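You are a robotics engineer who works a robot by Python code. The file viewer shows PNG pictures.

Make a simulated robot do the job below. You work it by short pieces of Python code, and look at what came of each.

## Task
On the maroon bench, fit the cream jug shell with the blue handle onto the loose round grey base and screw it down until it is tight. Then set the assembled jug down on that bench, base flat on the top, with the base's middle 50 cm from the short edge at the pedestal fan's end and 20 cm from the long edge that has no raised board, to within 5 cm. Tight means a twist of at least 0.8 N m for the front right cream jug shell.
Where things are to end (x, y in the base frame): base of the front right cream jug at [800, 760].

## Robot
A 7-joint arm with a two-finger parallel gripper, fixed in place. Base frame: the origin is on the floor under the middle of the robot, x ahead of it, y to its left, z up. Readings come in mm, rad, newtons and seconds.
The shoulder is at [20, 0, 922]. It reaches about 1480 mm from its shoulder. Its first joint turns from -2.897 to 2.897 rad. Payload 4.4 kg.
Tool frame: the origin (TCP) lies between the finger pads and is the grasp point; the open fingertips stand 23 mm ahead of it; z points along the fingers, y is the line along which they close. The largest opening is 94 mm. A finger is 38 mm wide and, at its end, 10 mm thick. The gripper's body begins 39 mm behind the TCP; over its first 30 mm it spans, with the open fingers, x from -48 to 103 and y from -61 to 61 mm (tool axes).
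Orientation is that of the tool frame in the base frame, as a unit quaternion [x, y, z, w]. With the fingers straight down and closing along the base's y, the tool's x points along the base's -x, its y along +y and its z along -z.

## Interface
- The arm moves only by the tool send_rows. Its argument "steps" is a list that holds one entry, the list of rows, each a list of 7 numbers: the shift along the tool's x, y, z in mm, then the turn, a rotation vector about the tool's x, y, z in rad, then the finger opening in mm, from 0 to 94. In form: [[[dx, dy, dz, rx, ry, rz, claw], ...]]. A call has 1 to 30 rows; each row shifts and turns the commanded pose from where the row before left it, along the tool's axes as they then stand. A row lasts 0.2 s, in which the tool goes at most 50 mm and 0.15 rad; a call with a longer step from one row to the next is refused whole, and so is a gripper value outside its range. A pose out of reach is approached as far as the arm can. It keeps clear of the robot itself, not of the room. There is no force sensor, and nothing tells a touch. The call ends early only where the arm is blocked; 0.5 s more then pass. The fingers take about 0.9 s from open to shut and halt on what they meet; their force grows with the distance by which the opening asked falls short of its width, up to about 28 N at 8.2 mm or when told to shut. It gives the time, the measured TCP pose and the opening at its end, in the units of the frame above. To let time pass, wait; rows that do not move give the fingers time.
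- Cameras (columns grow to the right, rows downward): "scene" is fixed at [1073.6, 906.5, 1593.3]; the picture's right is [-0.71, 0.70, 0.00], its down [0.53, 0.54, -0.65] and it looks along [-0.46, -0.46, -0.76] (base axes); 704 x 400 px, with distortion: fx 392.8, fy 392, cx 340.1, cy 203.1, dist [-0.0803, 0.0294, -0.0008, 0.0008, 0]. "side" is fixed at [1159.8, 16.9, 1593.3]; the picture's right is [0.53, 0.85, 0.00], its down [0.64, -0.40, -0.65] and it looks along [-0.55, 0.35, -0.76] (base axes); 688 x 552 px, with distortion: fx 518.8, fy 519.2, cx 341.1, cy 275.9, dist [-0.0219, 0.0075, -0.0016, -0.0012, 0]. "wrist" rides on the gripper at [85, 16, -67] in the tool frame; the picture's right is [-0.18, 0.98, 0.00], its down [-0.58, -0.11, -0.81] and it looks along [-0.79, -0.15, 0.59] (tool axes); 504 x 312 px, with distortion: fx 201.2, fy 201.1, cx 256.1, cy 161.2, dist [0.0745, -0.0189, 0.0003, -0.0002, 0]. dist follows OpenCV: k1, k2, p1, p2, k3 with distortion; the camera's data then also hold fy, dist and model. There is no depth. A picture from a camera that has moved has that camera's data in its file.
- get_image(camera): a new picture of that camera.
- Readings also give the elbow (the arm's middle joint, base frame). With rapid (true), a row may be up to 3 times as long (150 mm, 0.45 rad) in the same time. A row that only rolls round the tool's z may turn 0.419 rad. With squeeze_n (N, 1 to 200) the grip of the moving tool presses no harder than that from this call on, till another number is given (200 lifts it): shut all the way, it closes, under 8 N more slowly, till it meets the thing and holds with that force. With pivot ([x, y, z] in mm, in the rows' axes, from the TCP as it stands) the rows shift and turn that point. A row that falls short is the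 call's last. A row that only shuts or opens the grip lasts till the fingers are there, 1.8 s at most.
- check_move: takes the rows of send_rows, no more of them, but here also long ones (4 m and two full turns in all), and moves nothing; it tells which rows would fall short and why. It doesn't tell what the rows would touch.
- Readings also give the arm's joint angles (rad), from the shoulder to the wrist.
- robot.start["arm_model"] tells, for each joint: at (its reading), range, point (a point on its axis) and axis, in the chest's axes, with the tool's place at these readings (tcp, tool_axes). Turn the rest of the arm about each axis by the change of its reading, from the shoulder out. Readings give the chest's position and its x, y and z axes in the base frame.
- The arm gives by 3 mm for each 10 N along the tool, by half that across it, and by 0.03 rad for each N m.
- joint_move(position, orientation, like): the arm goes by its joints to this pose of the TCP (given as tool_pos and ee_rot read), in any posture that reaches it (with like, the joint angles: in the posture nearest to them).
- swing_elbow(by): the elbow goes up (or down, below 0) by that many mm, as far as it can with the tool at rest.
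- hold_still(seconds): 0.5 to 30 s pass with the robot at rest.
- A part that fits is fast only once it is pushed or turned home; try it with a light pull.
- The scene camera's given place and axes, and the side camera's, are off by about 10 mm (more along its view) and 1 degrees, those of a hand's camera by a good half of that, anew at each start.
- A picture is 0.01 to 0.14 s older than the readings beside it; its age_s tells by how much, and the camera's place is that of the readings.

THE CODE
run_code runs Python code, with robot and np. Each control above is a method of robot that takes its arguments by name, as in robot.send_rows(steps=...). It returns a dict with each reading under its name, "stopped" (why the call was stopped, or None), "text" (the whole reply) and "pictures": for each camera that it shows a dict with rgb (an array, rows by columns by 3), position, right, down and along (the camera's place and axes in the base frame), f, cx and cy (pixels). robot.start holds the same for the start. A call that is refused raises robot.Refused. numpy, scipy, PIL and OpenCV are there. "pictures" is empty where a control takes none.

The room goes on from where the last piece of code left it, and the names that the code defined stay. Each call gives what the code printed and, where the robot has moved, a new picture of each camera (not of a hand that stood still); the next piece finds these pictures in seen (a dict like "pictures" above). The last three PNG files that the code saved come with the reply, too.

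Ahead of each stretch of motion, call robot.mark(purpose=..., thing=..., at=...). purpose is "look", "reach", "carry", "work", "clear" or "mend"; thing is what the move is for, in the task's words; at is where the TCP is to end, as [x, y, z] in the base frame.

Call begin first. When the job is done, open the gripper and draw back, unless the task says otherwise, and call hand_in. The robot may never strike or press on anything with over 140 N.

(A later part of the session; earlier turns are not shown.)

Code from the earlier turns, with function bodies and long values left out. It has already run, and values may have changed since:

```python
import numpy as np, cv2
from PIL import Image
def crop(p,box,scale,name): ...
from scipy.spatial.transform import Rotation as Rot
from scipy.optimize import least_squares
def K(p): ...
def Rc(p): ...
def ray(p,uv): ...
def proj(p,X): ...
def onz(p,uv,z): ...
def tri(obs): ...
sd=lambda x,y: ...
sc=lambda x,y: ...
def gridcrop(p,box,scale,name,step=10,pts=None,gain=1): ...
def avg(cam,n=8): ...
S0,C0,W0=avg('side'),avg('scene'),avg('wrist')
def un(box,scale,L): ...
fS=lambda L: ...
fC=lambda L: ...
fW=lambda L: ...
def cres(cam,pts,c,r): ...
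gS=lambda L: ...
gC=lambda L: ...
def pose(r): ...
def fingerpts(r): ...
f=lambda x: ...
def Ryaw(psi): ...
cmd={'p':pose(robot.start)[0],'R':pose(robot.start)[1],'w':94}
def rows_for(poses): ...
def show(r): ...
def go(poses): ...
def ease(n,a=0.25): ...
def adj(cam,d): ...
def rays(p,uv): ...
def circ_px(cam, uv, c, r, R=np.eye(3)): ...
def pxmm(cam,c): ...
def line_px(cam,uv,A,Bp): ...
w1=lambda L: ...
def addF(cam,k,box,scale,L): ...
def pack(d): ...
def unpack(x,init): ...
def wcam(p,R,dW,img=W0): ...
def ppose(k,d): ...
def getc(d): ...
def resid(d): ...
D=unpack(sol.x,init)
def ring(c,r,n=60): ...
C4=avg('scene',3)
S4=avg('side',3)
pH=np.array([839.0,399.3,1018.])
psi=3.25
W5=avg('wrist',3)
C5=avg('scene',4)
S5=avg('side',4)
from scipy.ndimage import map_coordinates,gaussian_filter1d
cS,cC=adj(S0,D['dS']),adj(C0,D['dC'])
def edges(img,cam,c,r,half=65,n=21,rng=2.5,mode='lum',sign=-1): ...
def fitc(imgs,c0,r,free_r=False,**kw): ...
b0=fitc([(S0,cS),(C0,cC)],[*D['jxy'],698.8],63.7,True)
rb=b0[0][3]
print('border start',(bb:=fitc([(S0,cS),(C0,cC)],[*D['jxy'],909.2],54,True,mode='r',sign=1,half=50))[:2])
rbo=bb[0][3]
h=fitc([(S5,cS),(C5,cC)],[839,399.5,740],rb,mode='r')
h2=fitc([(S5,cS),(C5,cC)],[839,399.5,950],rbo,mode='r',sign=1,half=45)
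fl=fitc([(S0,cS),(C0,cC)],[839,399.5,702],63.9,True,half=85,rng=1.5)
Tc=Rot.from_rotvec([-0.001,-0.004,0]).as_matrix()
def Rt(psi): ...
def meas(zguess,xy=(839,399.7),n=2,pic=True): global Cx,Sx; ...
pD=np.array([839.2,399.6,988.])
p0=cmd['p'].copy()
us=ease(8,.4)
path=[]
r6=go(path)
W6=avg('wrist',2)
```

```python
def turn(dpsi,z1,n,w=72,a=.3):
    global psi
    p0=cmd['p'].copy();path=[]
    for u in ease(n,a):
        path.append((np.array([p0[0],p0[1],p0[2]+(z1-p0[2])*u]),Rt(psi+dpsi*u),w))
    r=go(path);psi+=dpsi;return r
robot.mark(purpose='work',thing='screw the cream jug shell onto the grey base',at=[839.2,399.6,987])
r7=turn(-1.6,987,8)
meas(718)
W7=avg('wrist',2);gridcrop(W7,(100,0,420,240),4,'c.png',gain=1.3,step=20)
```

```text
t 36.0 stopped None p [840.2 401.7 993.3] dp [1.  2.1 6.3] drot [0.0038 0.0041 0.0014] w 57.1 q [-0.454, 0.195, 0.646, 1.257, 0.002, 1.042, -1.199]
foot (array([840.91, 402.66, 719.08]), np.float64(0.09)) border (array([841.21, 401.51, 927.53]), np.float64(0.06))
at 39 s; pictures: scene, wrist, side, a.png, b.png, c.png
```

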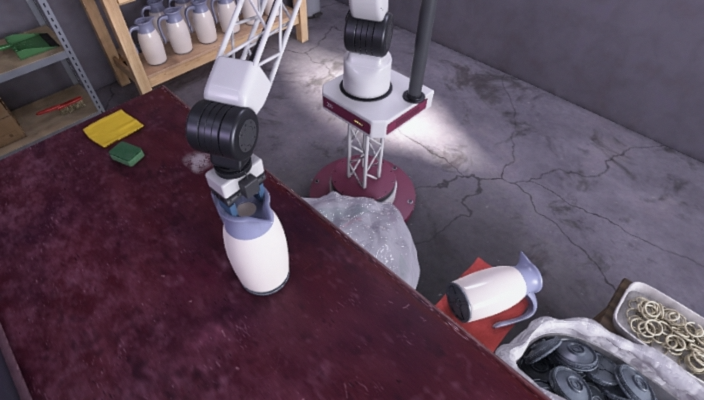

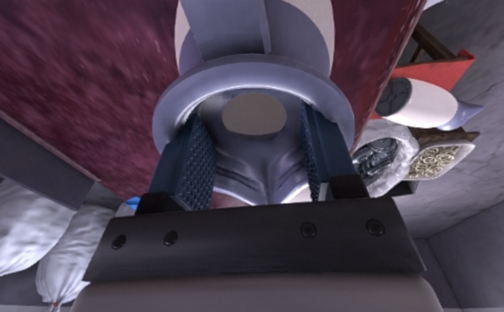

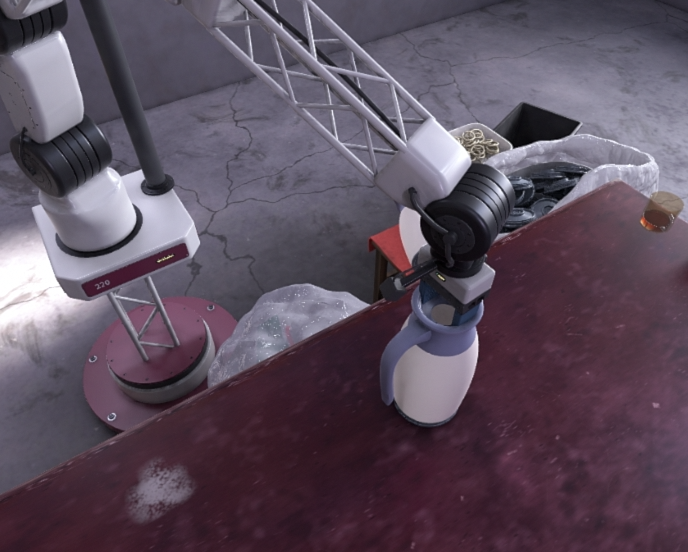

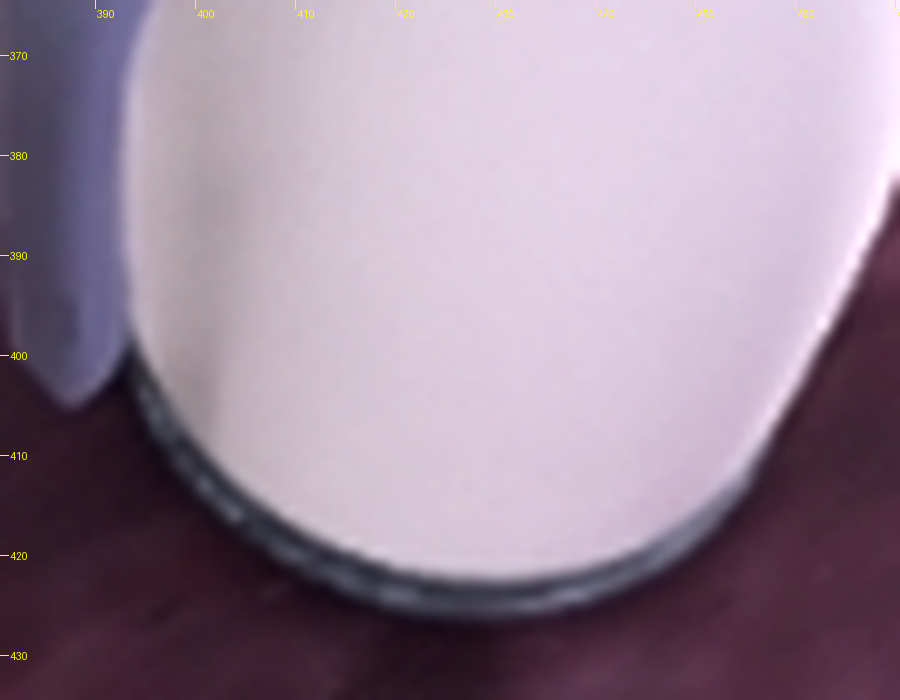

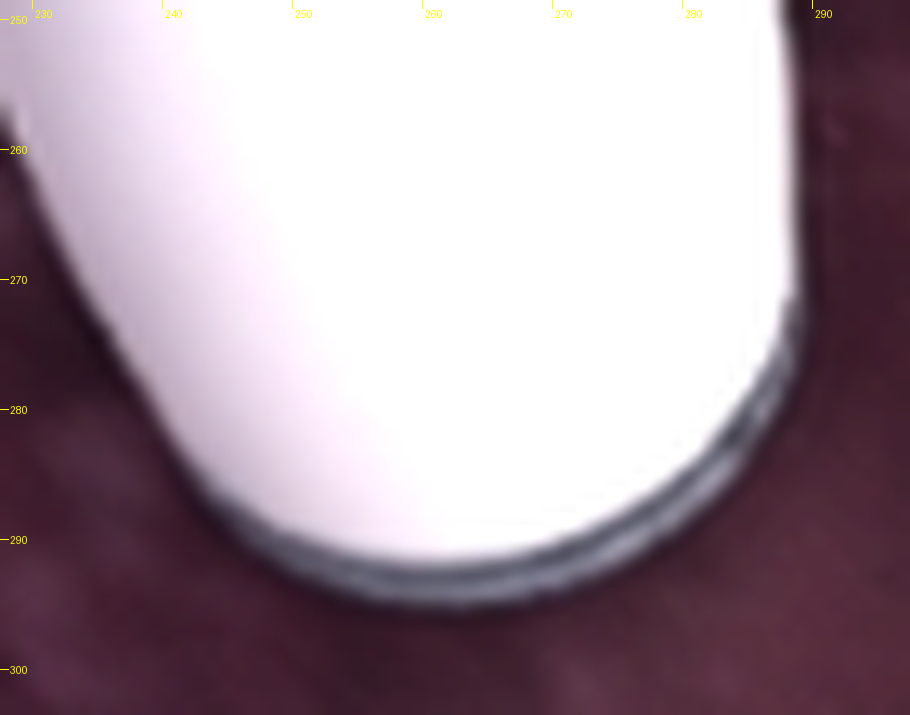

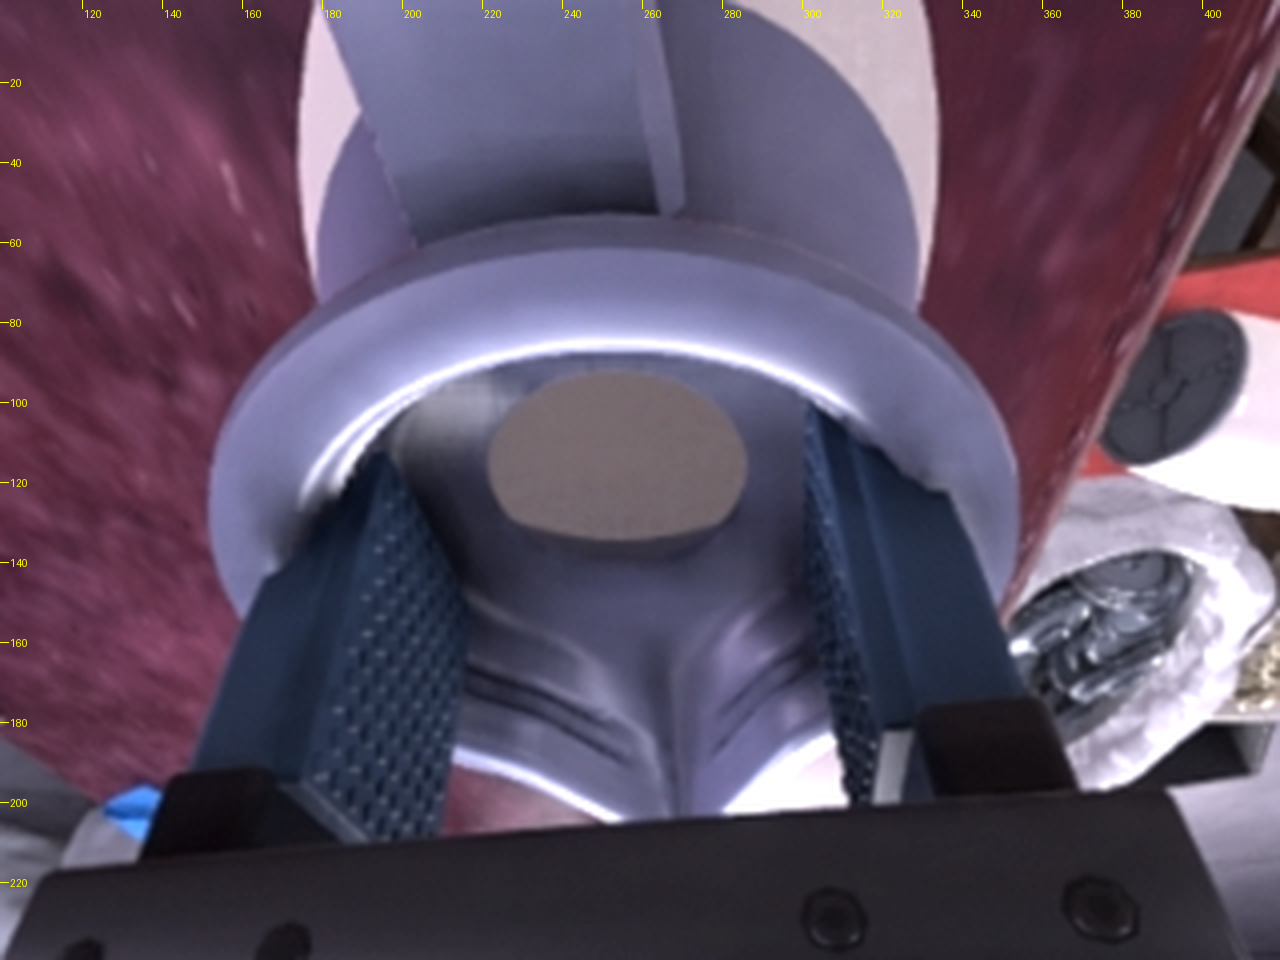

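```python
S7,C7=avg('side',6),avg('scene',6)
S6,C6=r6['pictures']['side'],r6['pictures']['scene']
for nm,(a,b) in {'start':(S0,C0),'hover':(S5,C5),'down':(S6,C6),'turned':(S7,C7)}.items():
    c=np.array([839,399.8,703.])
    E=[(cam,edges(img,cam,c,64,half=60,rng=1.6)) for img,cam in[(a,cS),(b,cC)]]
    s=least_squares(lambda x:np.concatenate([circ_px(cam,e,np.r_[x,703],64) for cam,e in E]),c[:2],loss='soft_l1',f_scale=.2)
    print(nm,s.x.round(2),np.median(np.abs(s.fun)).round(2))
def stack(imgs,box,scale,name,gain=1.6):
    L=[]
    for p in imgs:
        a=np.clip(p['rgb'].astype(float)*gain,0,255).astype(np.uint8)
        im=Image.fromarray(a).crop(box);L.append(np.array(im.resize((im.width*scale,im.height*scale),Image.LANCZOS)))
    Image.fromarray(np.vstack(L)).save(name)
stack([S0,S6,S7],(385,398,465,432),12,'a.png',2)
stack([C0,C6,C7],(235,272,295,298),15,'b.png',1.6)
```

```text
Traceback (most recent call last):
  File "code18", line 3, in <module>
    S6,C6=r6['pictures']['side'],r6['pictures']['scene']
          ~~~~~~~~~~~~~~^^^^^^^^
KeyError: 'side'
at 43 s; pictures: none, as the robot has not moved
```

```python
print(r6['pictures'].keys())
def basexy(a,b,c0=(839,399.8)):
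    c=np.array([*c0,703.])
    for i in range(2):
        E=[(cam,edges(img,cam,c,64,half=60,rng=1.3)) for img,cam in[(a,cS),(b,cC)]]
        s=least_squares(lambda x:np.concatenate([circ_px(cam,e,np.r_[x,703],64) for cam,e in E]),c[:2],loss='soft_l1',f_scale=.2);c[:2]=s.x
    return s.x.round(2),np.median(np.abs(s.fun)).round(2)
for nm,(a,b) in {'start':(S0,C0),'hover':(S5,C5),'turned':(S7,C7)}.items(): print(nm,basexy(a,b,(840,401)))
def stack(imgs,box,scale,name,gain=1.6):
    L=[]
    for p in imgs:
        a=np.clip(p['rgb'].astype(float)*gain,0,255).astype(np.uint8)
        im=Image.fromarray(a).crop(box);L.append(np.array(im.resize((im.width*scale,im.height*scale),Image.LANCZOS)))
    Image.fromarray(np.vstack(L)).save(name)
stack([S0,S5,S7],(385,395,465,432),11,'a.png',2)
stack([C0,C5,C7],(235,272,295,298),15,'b.png',1.6)
```

```text
dict_keys([])
start (array([838.71, 400.01]), np.float64(0.13))
hover (array([838.85, 400.06]), np.float64(0.15))
turned (array([841.02, 402.75]), np.float64(0.13))
at 43 s; pictures: a.png, b.png
```

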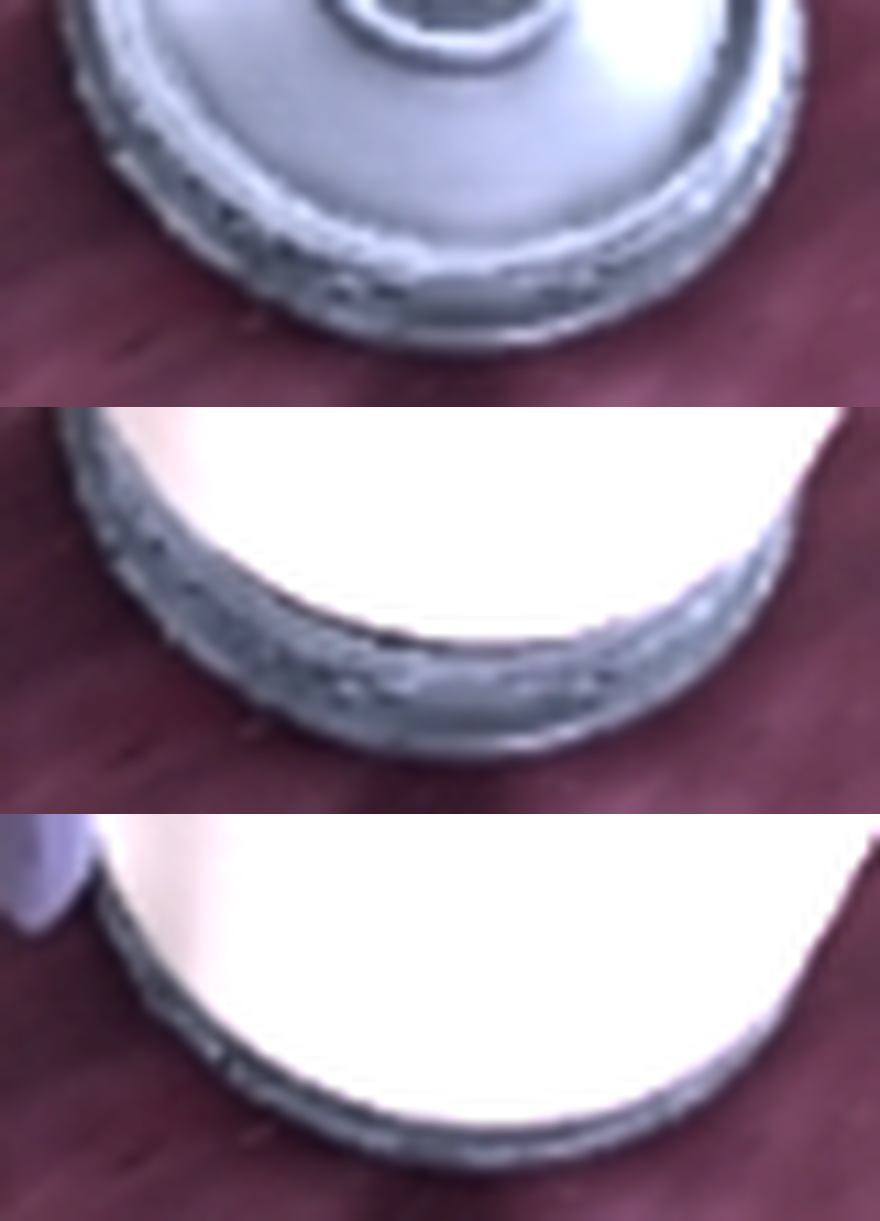

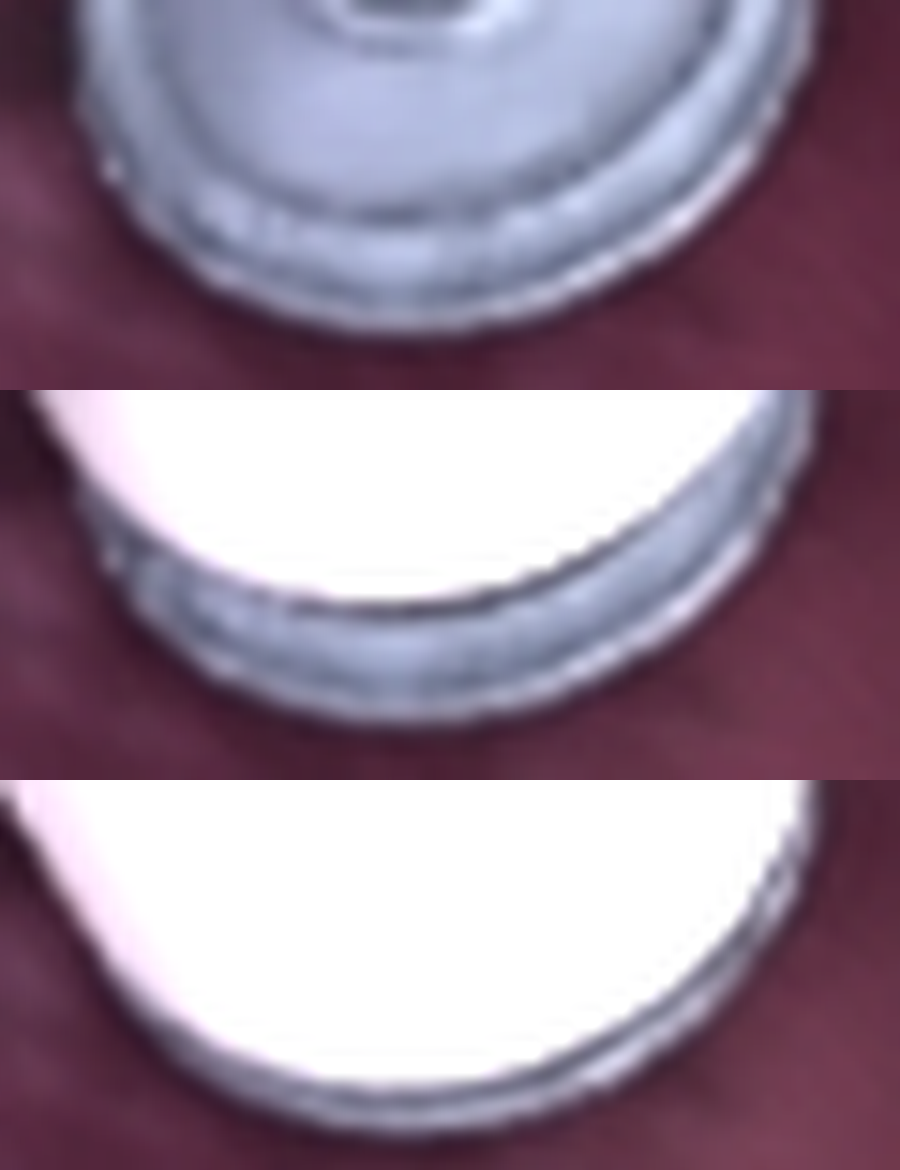

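```python
hist=[]
def meas(zguess,xy=None,n=3,prev=2):
    global Sx,Cx
    if xy is None: xy=hist[-1]['foot'][:2]
    Sx,Cx=avg('side',n),avg('scene',n)
    h=fitc([(Sx,cS),(Cx,cC)],[*xy,zguess],rb,mode='r',half=55,rng=3)
    h2=fitc([(Sx,cS),(Cx,cC)],[*h[0][:2],h[0][2]+208.4],rbo,mode='r',sign=1,half=45,rng=2)
    print('foot',h[:2],'border',h2[:2],'base',basexy(Sx,Cx,h[0][:2]))
    hist.append(dict(S=Sx,C=Cx,foot=h[0],border=h2[0],psi=psi))
    u=proj(cS,np.r_[h[0][:2],703])[0].astype(int);stack([k['S'] for k in hist[-prev-1:]],(u[0]-42,u[1],u[0]+40,u[1]+34),11,'a.png',1.7)
    u=proj(cC,np.r_[h[0][:2],703])[0].astype(int);stack([k['C'] for k in hist[-prev-1:]],(u[0]-31,u[1]+2,u[0]+30,u[1]+27),15,'b.png',1.4)
hist.append(dict(S=S7,C=C7,foot=np.array([840.91,402.66,719.08]),border=np.array([841.21,401.51,927.53]),psi=psi))
robot.mark(purpose='work',thing='screw the cream jug shell onto the grey base',at=[839.8,400.5,982])
p0=cmd['p'].copy();p1=np.array([839.8,400.5,982.])
path=[(p0+(p1-p0)*min(1,(i+1)/2),Rt(psi-1.8*u),72) for i,u in enumerate(ease(10,.35))]
r8=go(path);psi-=1.8
meas(718)
W8=avg('wrist',2);gridcrop(W8,(100,0,420,240),4,'c.png',gain=1.3,step=20)
```

```text
t 45.5 stopped None p [841.4 402.  992.4] dp [ 1.6  1.5 10.4] drot [0.0011 0.006  0.0038] w 57.1 q [-0.456, 0.204, 0.63, 1.269, 0.002, 1.038, 0.6]
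foot (array([841.78, 402.  , 718.21]), np.float64(0.09)) border (array([841.89, 401.19, 926.27]), np.float64(0.02)) base (array([841.62, 402.72]), np.float64(0.1))
at 49 s; pictures: scene, wrist, side, a.png, b.png, c.png
```

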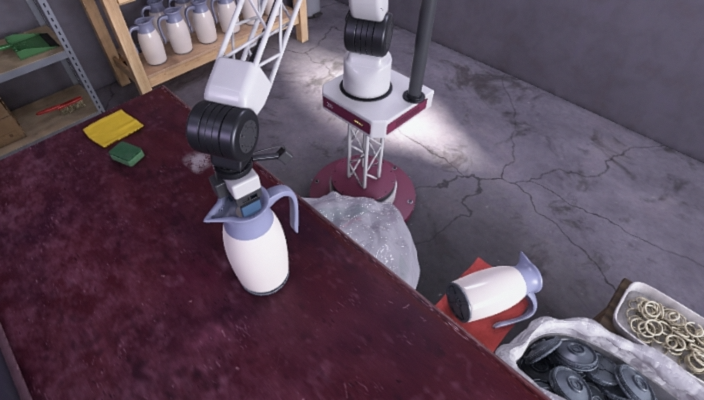

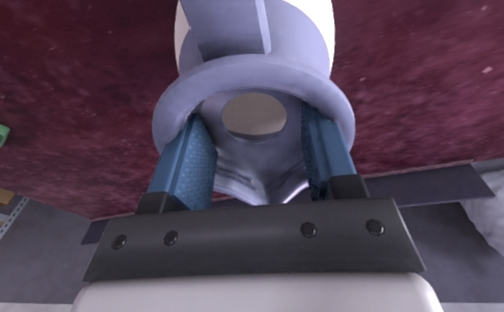

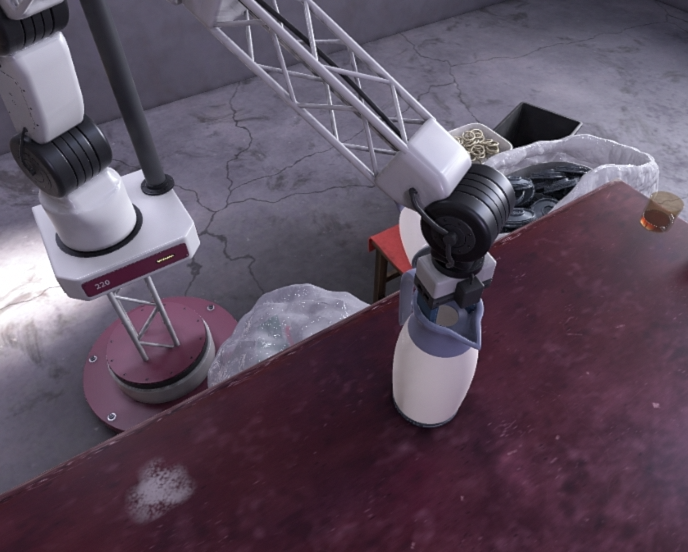

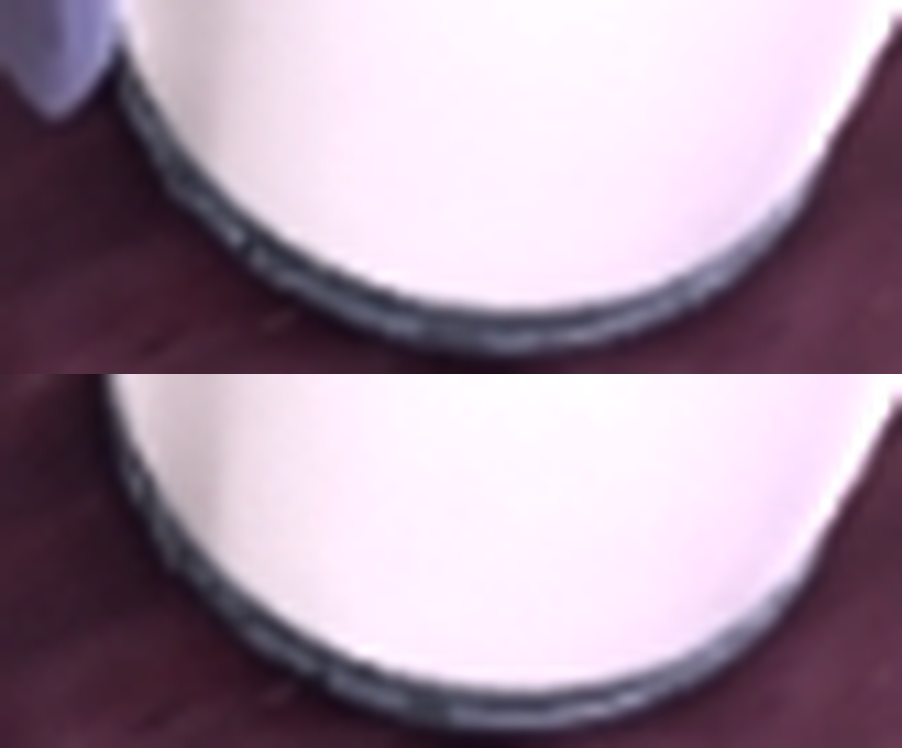

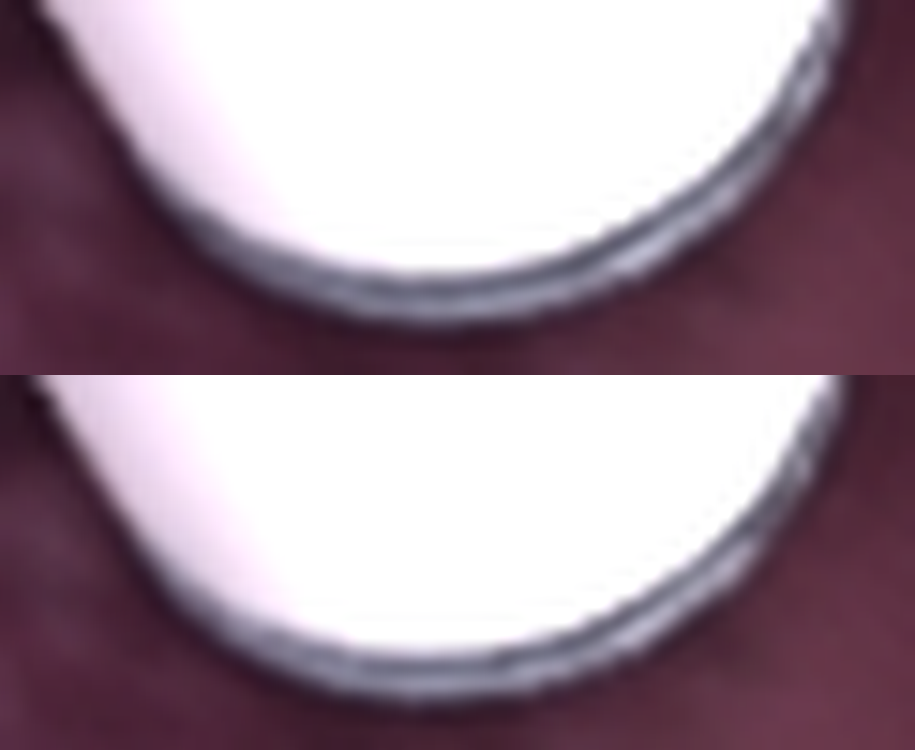

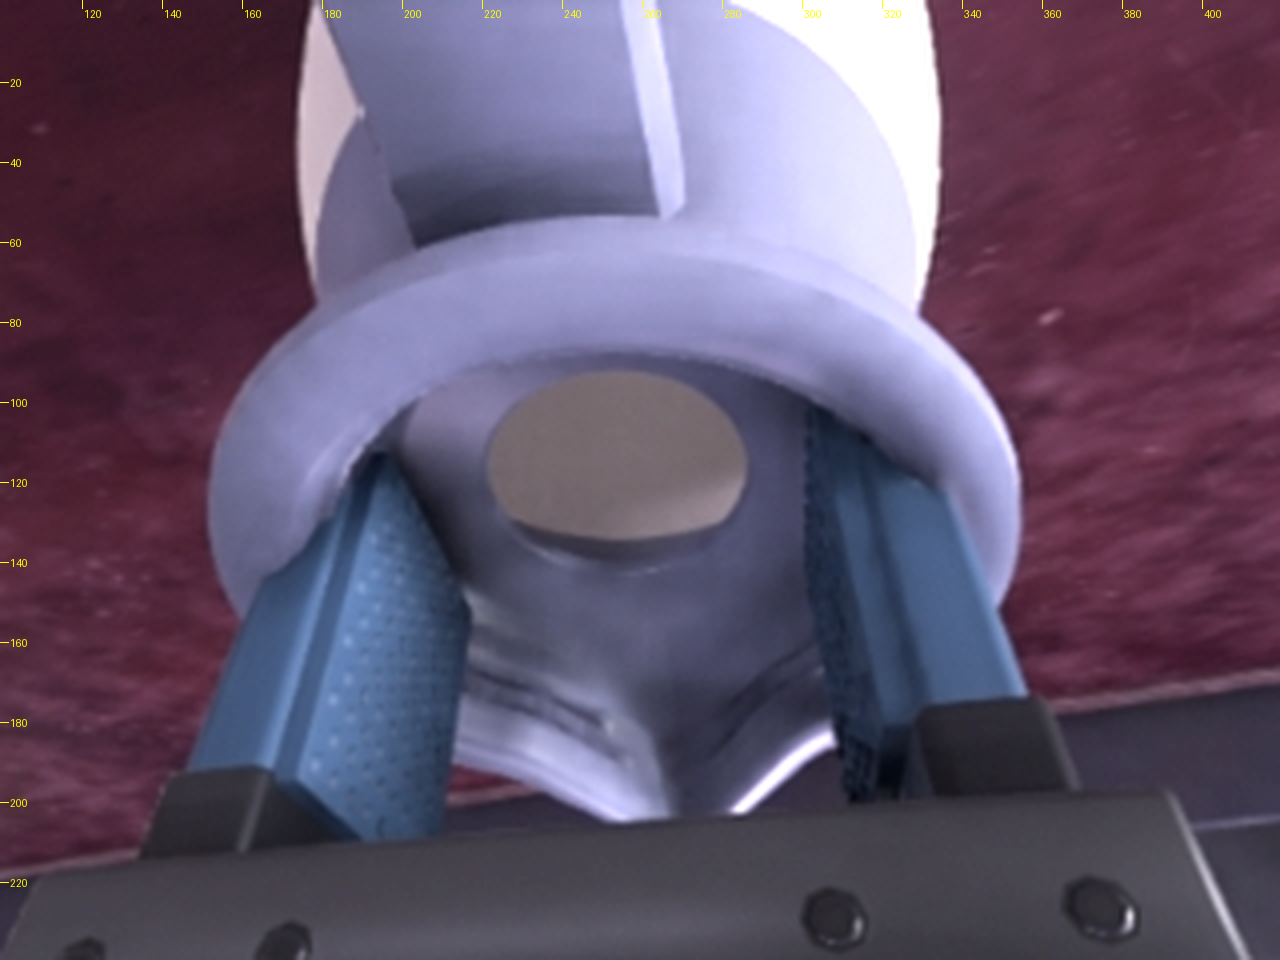

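```python
robot.mark(purpose='work',thing='screw the cream jug shell onto the grey base',at=[839.8,400.5,981])
r9=turn(-2.3,981,11)
meas(717)
```

```text
t 51.5 stopped None p [841.5 401.3 991.4] dp [ 1.7  0.8 10.4] drot [ 0.0036  0.0028 -0.    ] w 57.1 q [-0.454, 0.201, 0.642, 1.262, 0.003, 1.035, 2.902]
foot (array([842.04, 400.94, 717.26]), np.float64(0.11)) border (array([841.05, 399.94, 924.95]), np.float64(0.07)) base (array([841.75, 401.6 ]), np.float64(0.14))
at 52 s; pictures: scene, wrist, side, a.png, b.png
```

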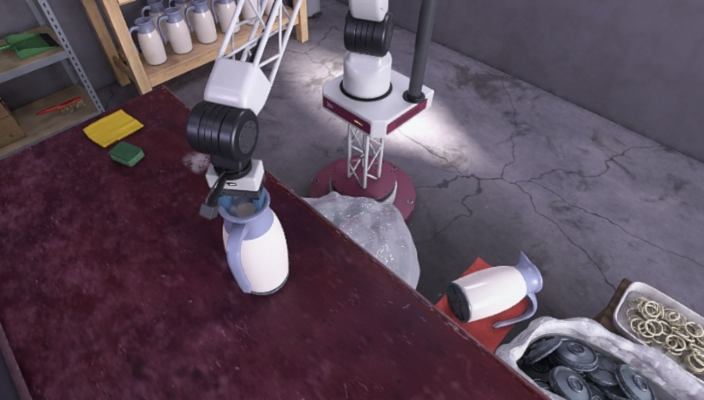

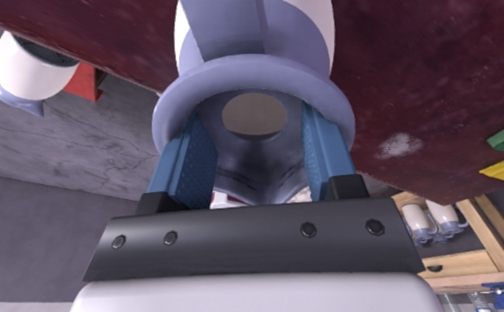

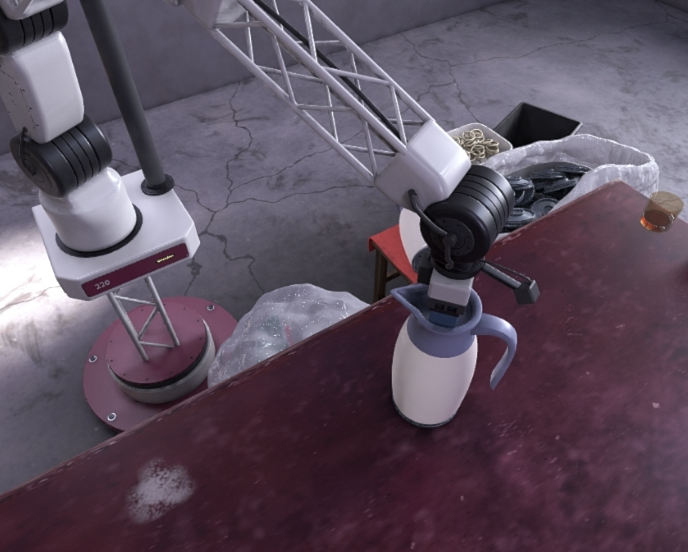

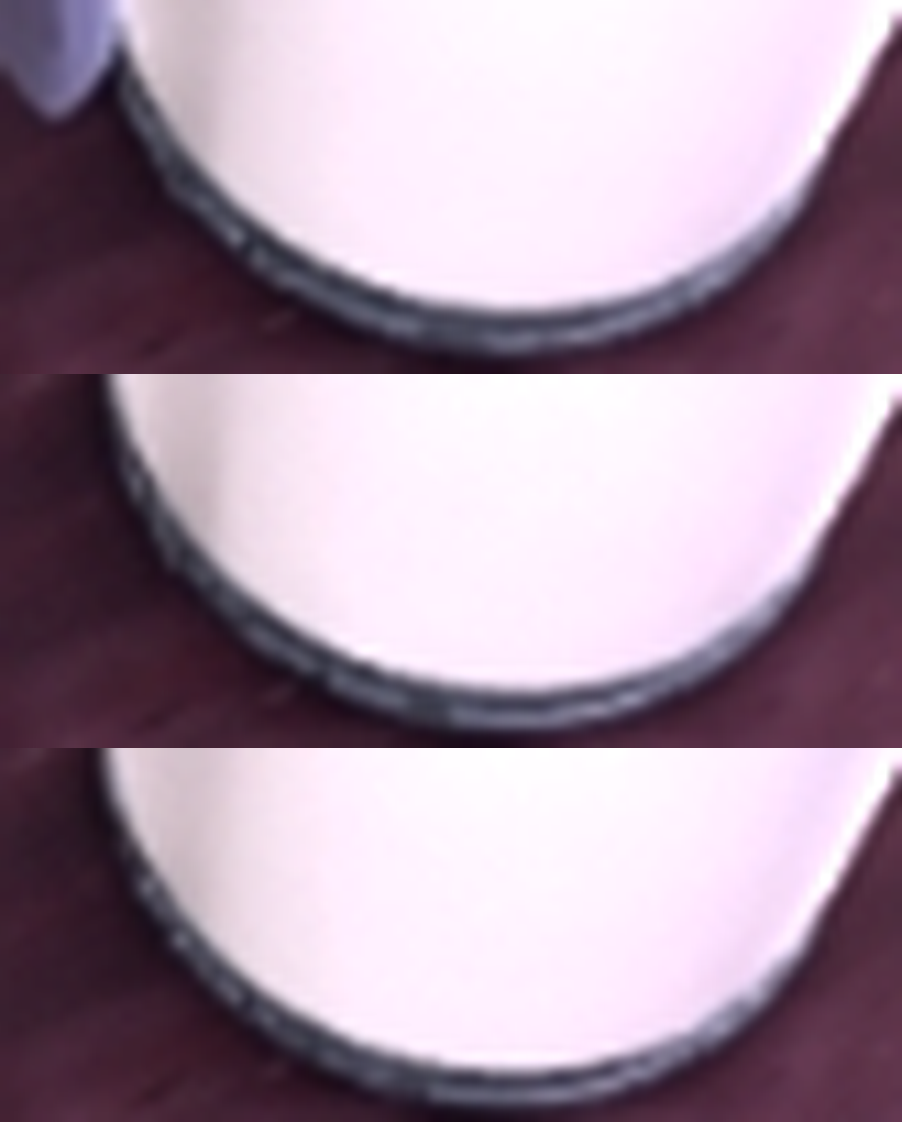

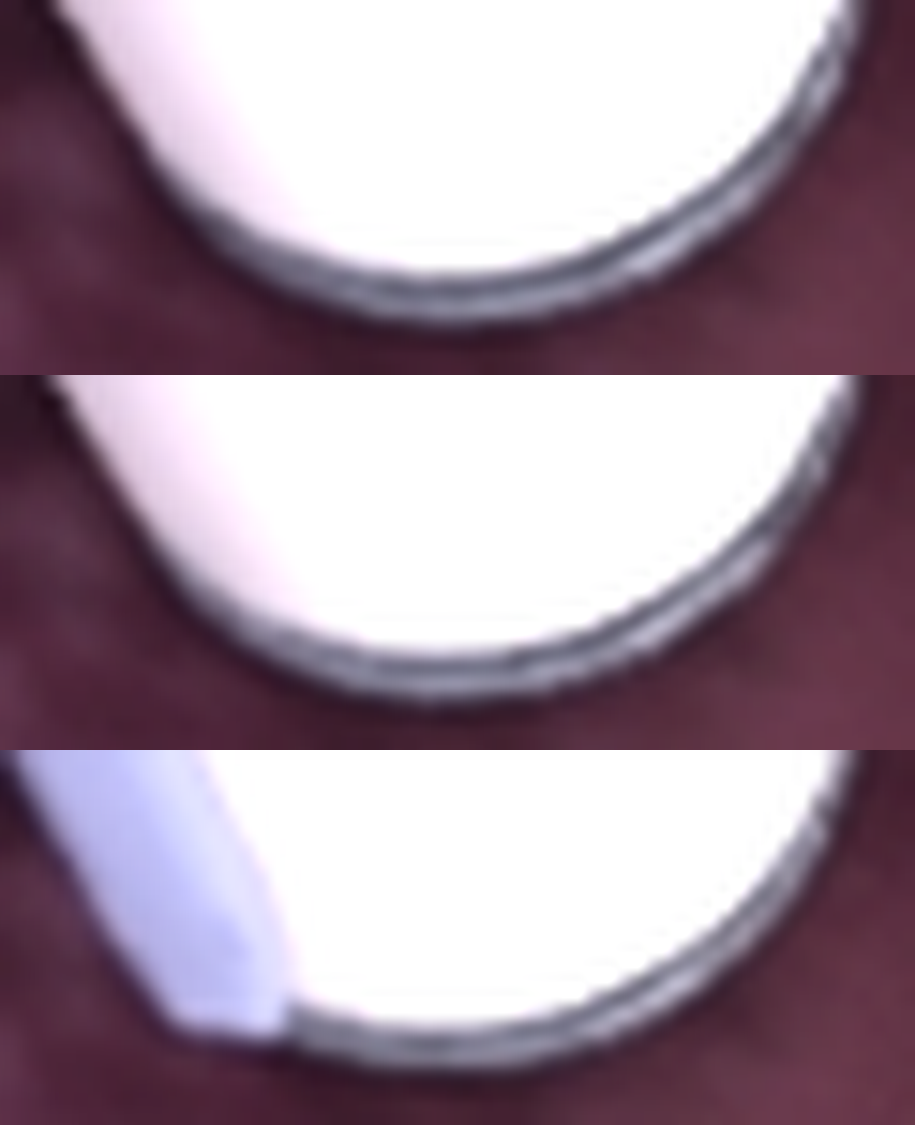

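```python
_rf=rows_for
def rows_for(poses): return [[round(v,6)+0.0 for v in r] for r in _rf(poses)]
def regrip(back,pz,n=None):
    global psi
    p0=cmd['p'].copy();pz=np.array(pz,float)
    path=[(p0+(pz-p0)*u,Rt(psi),72) for u in(.55,1)]
    path+=[(pz,Rt(psi),36)]
    n=n or int(np.ceil(back/0.40/0.9))
    us=ease(n,.13)
    assert np.diff(np.r_[0,us]).max()*back<0.419,np.diff(np.r_[0,us]).max()*back
    path+=[(pz,Rt(psi+back*u),36) for u in us]
    path+=[(pz,Rt(psi+back),72)]
    t=robot.check_move(steps=[rows_for(path)])['text'];print(t)
    assert 'every row' in t
    r=go(path);psi+=back;return r
robot.mark(purpose='work',thing='grip the cream jug shell anew to screw it on',at=[841,400.3,991.7])
r10=regrip(5.8,[841,400.3,991.7])
meas(717)
Wx=avg('wrist',2);gridcrop(Wx,(100,0,420,240),4,'c.png',gain=1.3,step=20)
```

```text
every row is in reach
t 62.6 stopped None p [840.8 401.2 992.4] dp [-0.2  0.9  0.7] drot [-0.0008  0.0018 -0.0041] w 57.1 q [-0.454, 0.197, 0.648, 1.257, -0.002, 1.042, -2.892]
foot (array([840.91, 400.11, 717.06]), np.float64(0.08)) border (array([840.79, 399.8 , 924.93]), np.float64(0.1)) base (array([840.85, 400.74]), np.float64(0.16))
at 66 s; pictures: scene, wrist, side, a.png, b.png, c.png
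```

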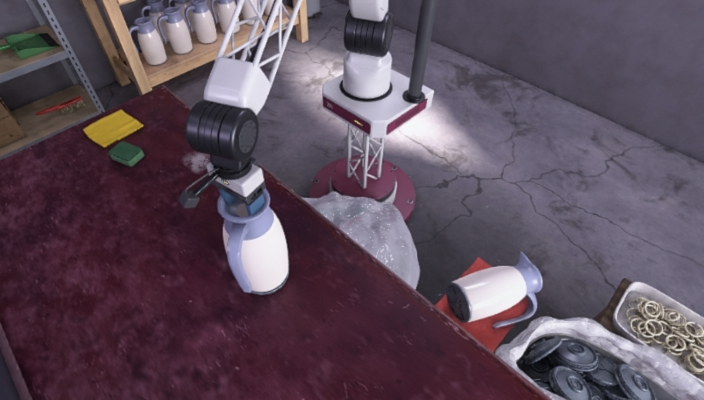

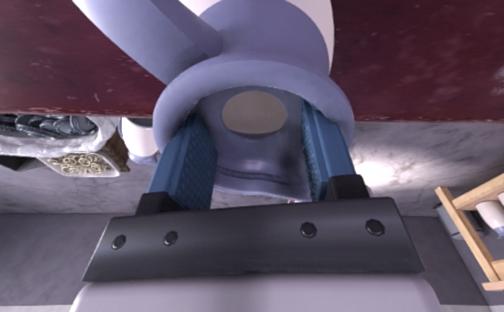

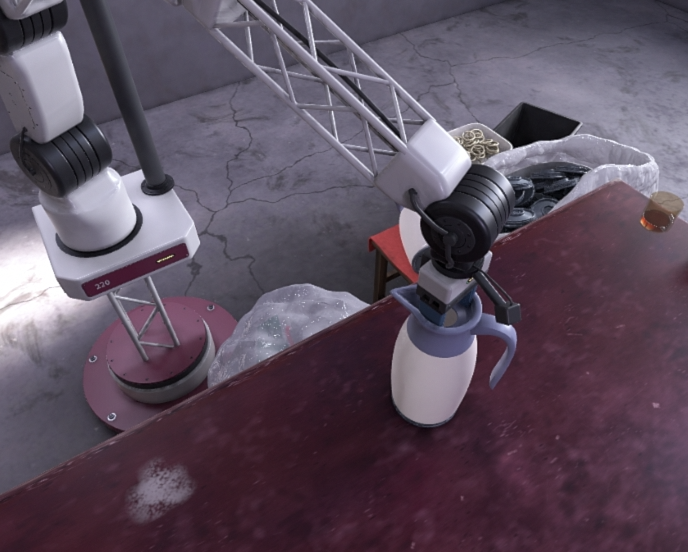

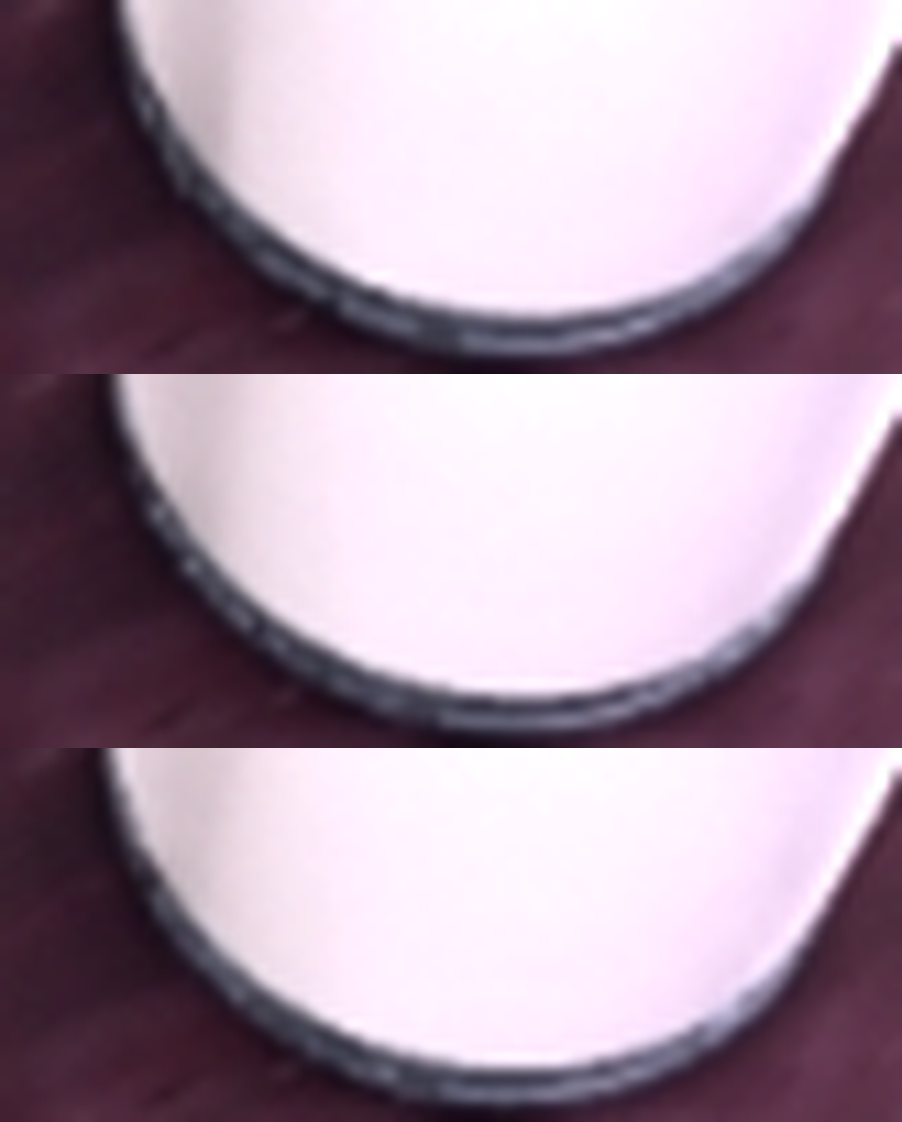

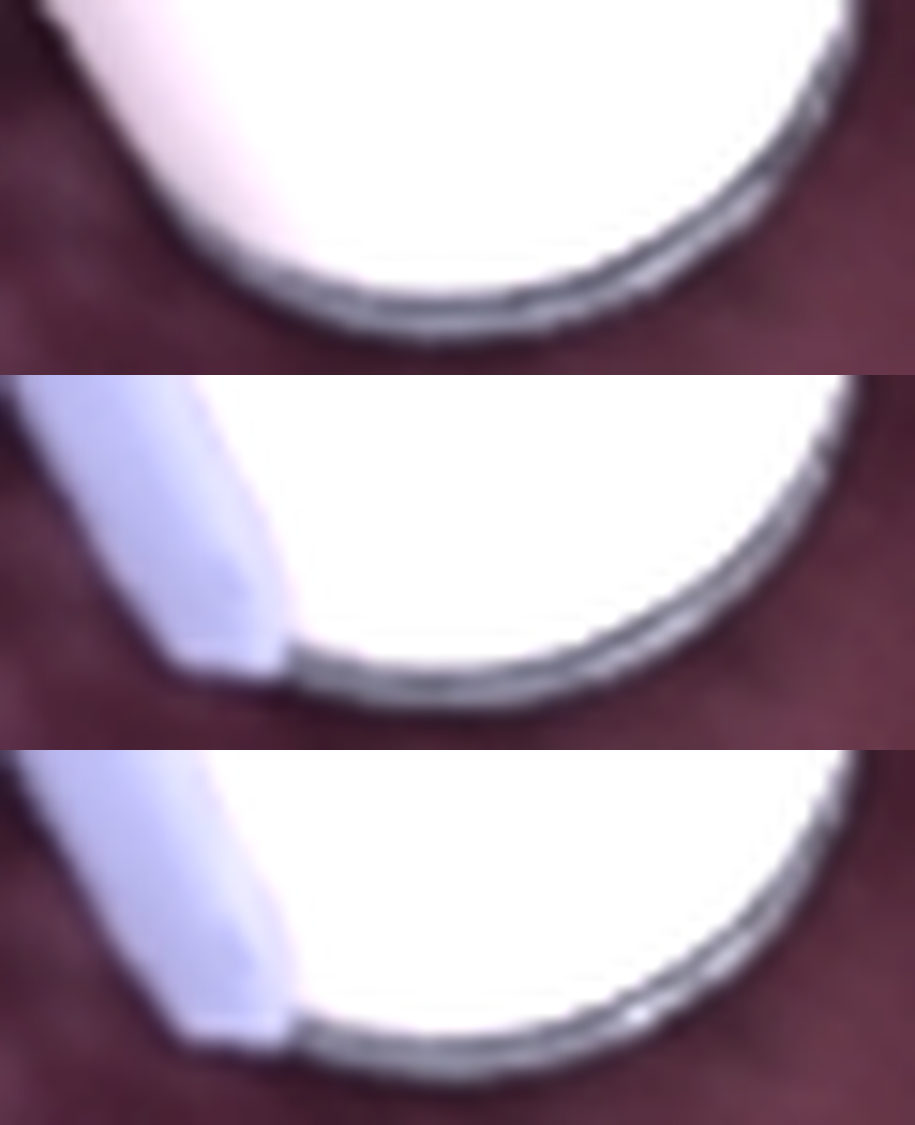

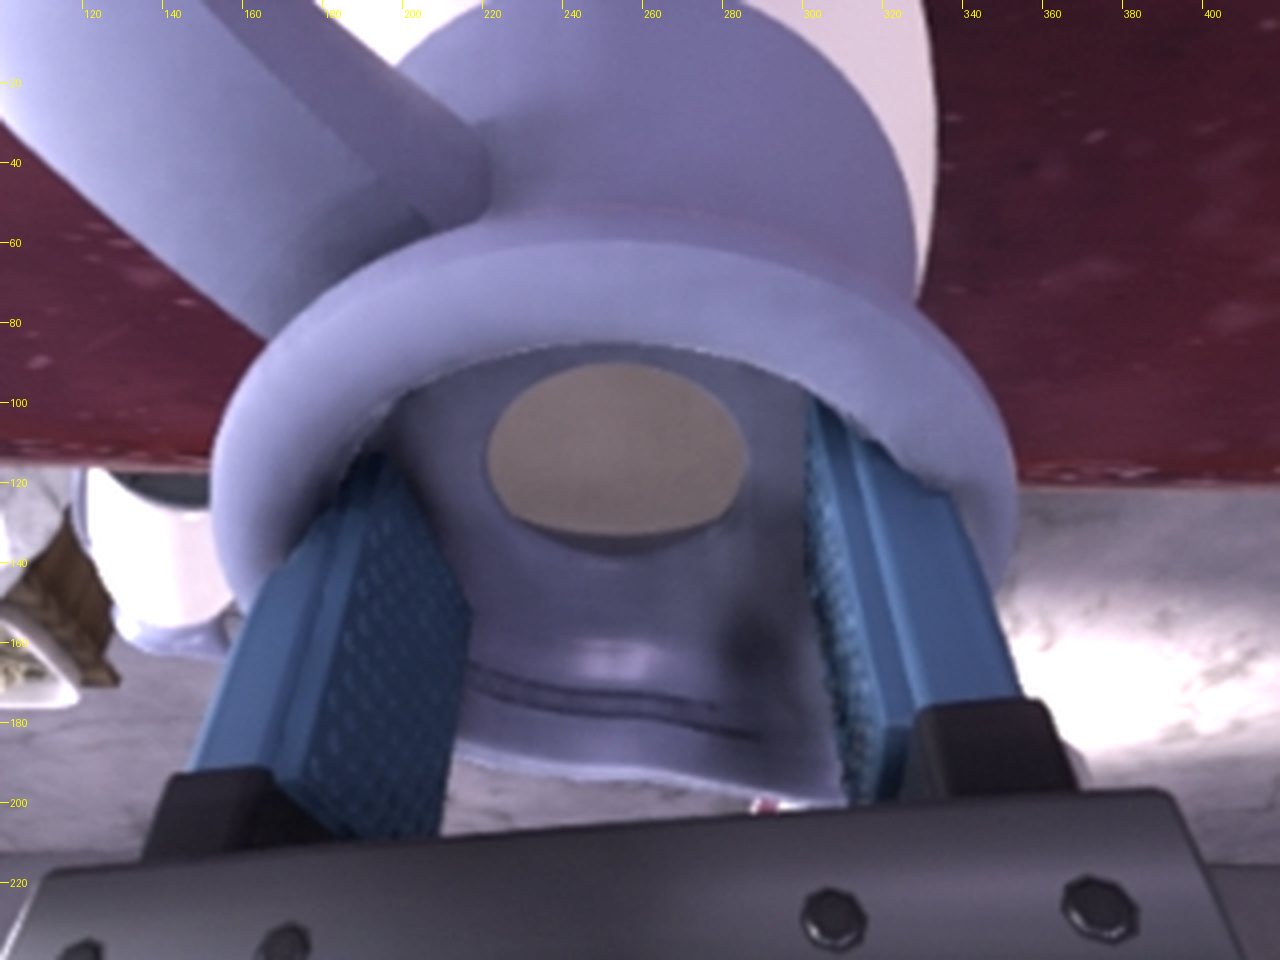

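```python
def pturn(dpsi,z0,z1,n,xy=None,a=.3):
    global psi
    p0=cmd['p'].copy();xy=p0[:2] if xy is None else np.array(xy,float);path=[]
    for i,u in enumerate(ease(n,a)):
        k=min(1,(i+1)/2)
        path.append((np.r_[p0[:2]+(xy-p0[:2])*k,p0[2]+(z0-p0[2])*k+(z1-z0)*u],Rt(psi+dpsi*u),72))
    r=go(path);psi+=dpsi
    q=r['joint angles'];print('psi',round(psi,3),'lag',round(-q[0]-q[6]-psi,4),'lag5',round(-q[0]-q[6]-psi-q[4]*np.cos(q[5]),4))
    return r
robot.mark(purpose='work',thing='screw the cream jug shell onto the grey base',at=[841,400.3,982.5])
r=pturn(-2.9,984,982.5,11)
meas(715.6)
```

```text
Traceback (most recent call last):
  File "code23", line 12, in <module>
    r=pturn(-2.9,984,982.5,11)
  File "code23", line 8, in pturn
    r=go(path);psi+=dpsi
  File "code6", line 22, in go
    r=robot.send_rows(steps=[rows])
Refused: row 2 steps farther than a row can; nothing moved
at 66 s; pictures: scene, wrist, side
```

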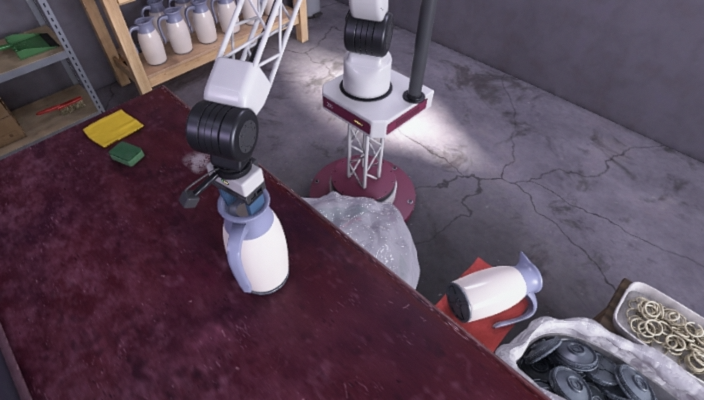

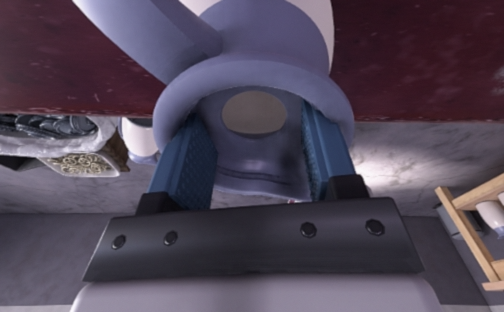

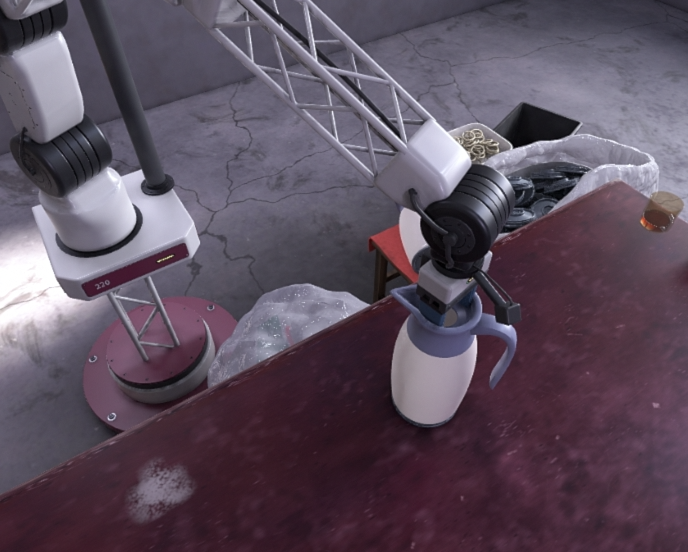

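```python
def pturn(dpsi,z0,z1,n,xy=None,a=.3):
    global psi
    p0=cmd['p'].copy();xy=p0[:2] if xy is None else np.array(xy,float);path=[]
    if np.linalg.norm(np.r_[xy,z0]-p0)>0.3:
        path+=[(p0+(np.r_[xy,z0]-p0)*k,Rt(psi),72) for k in(.55,1)]
    for i,u in enumerate(ease(n,a)):
        path.append((np.r_[xy,z0+(z1-z0)*u],Rt(psi+dpsi*u),72))
    r=go(path);psi+=dpsi
    q=r['joint angles'];print('psi',round(psi,3),'lag',round(-q[0]-q[6]-psi,4),'lag5',round(-q[0]-q[6]-psi-q[4]*np.cos(q[5]),4))
    return r
robot.mark(purpose='work',thing='screw the cream jug shell onto the grey base',at=[841,400.3,982.5])
r=pturn(-2.9,984,982.5,11)
meas(715.6)
```

```text
t 69.3 stopped None p [842.1 402.  990. ] dp [1.1 1.7 7.5] drot [0.002  0.0083 0.006 ] w 57.2 q [-0.454, 0.197, 0.651, 1.253, 0.002, 1.042, -0.002]
psi 0.45 lag 0.006 lag5 0.005
foot (array([841.63, 401.69, 715.13]), np.float64(0.09)) border (array([842.14, 401.3 , 922.93]), np.float64(0.1)) base (array([841.62, 402.67]), np.float64(0.18))
at 70 s; pictures: scene, wrist, side, a.png, b.png
```

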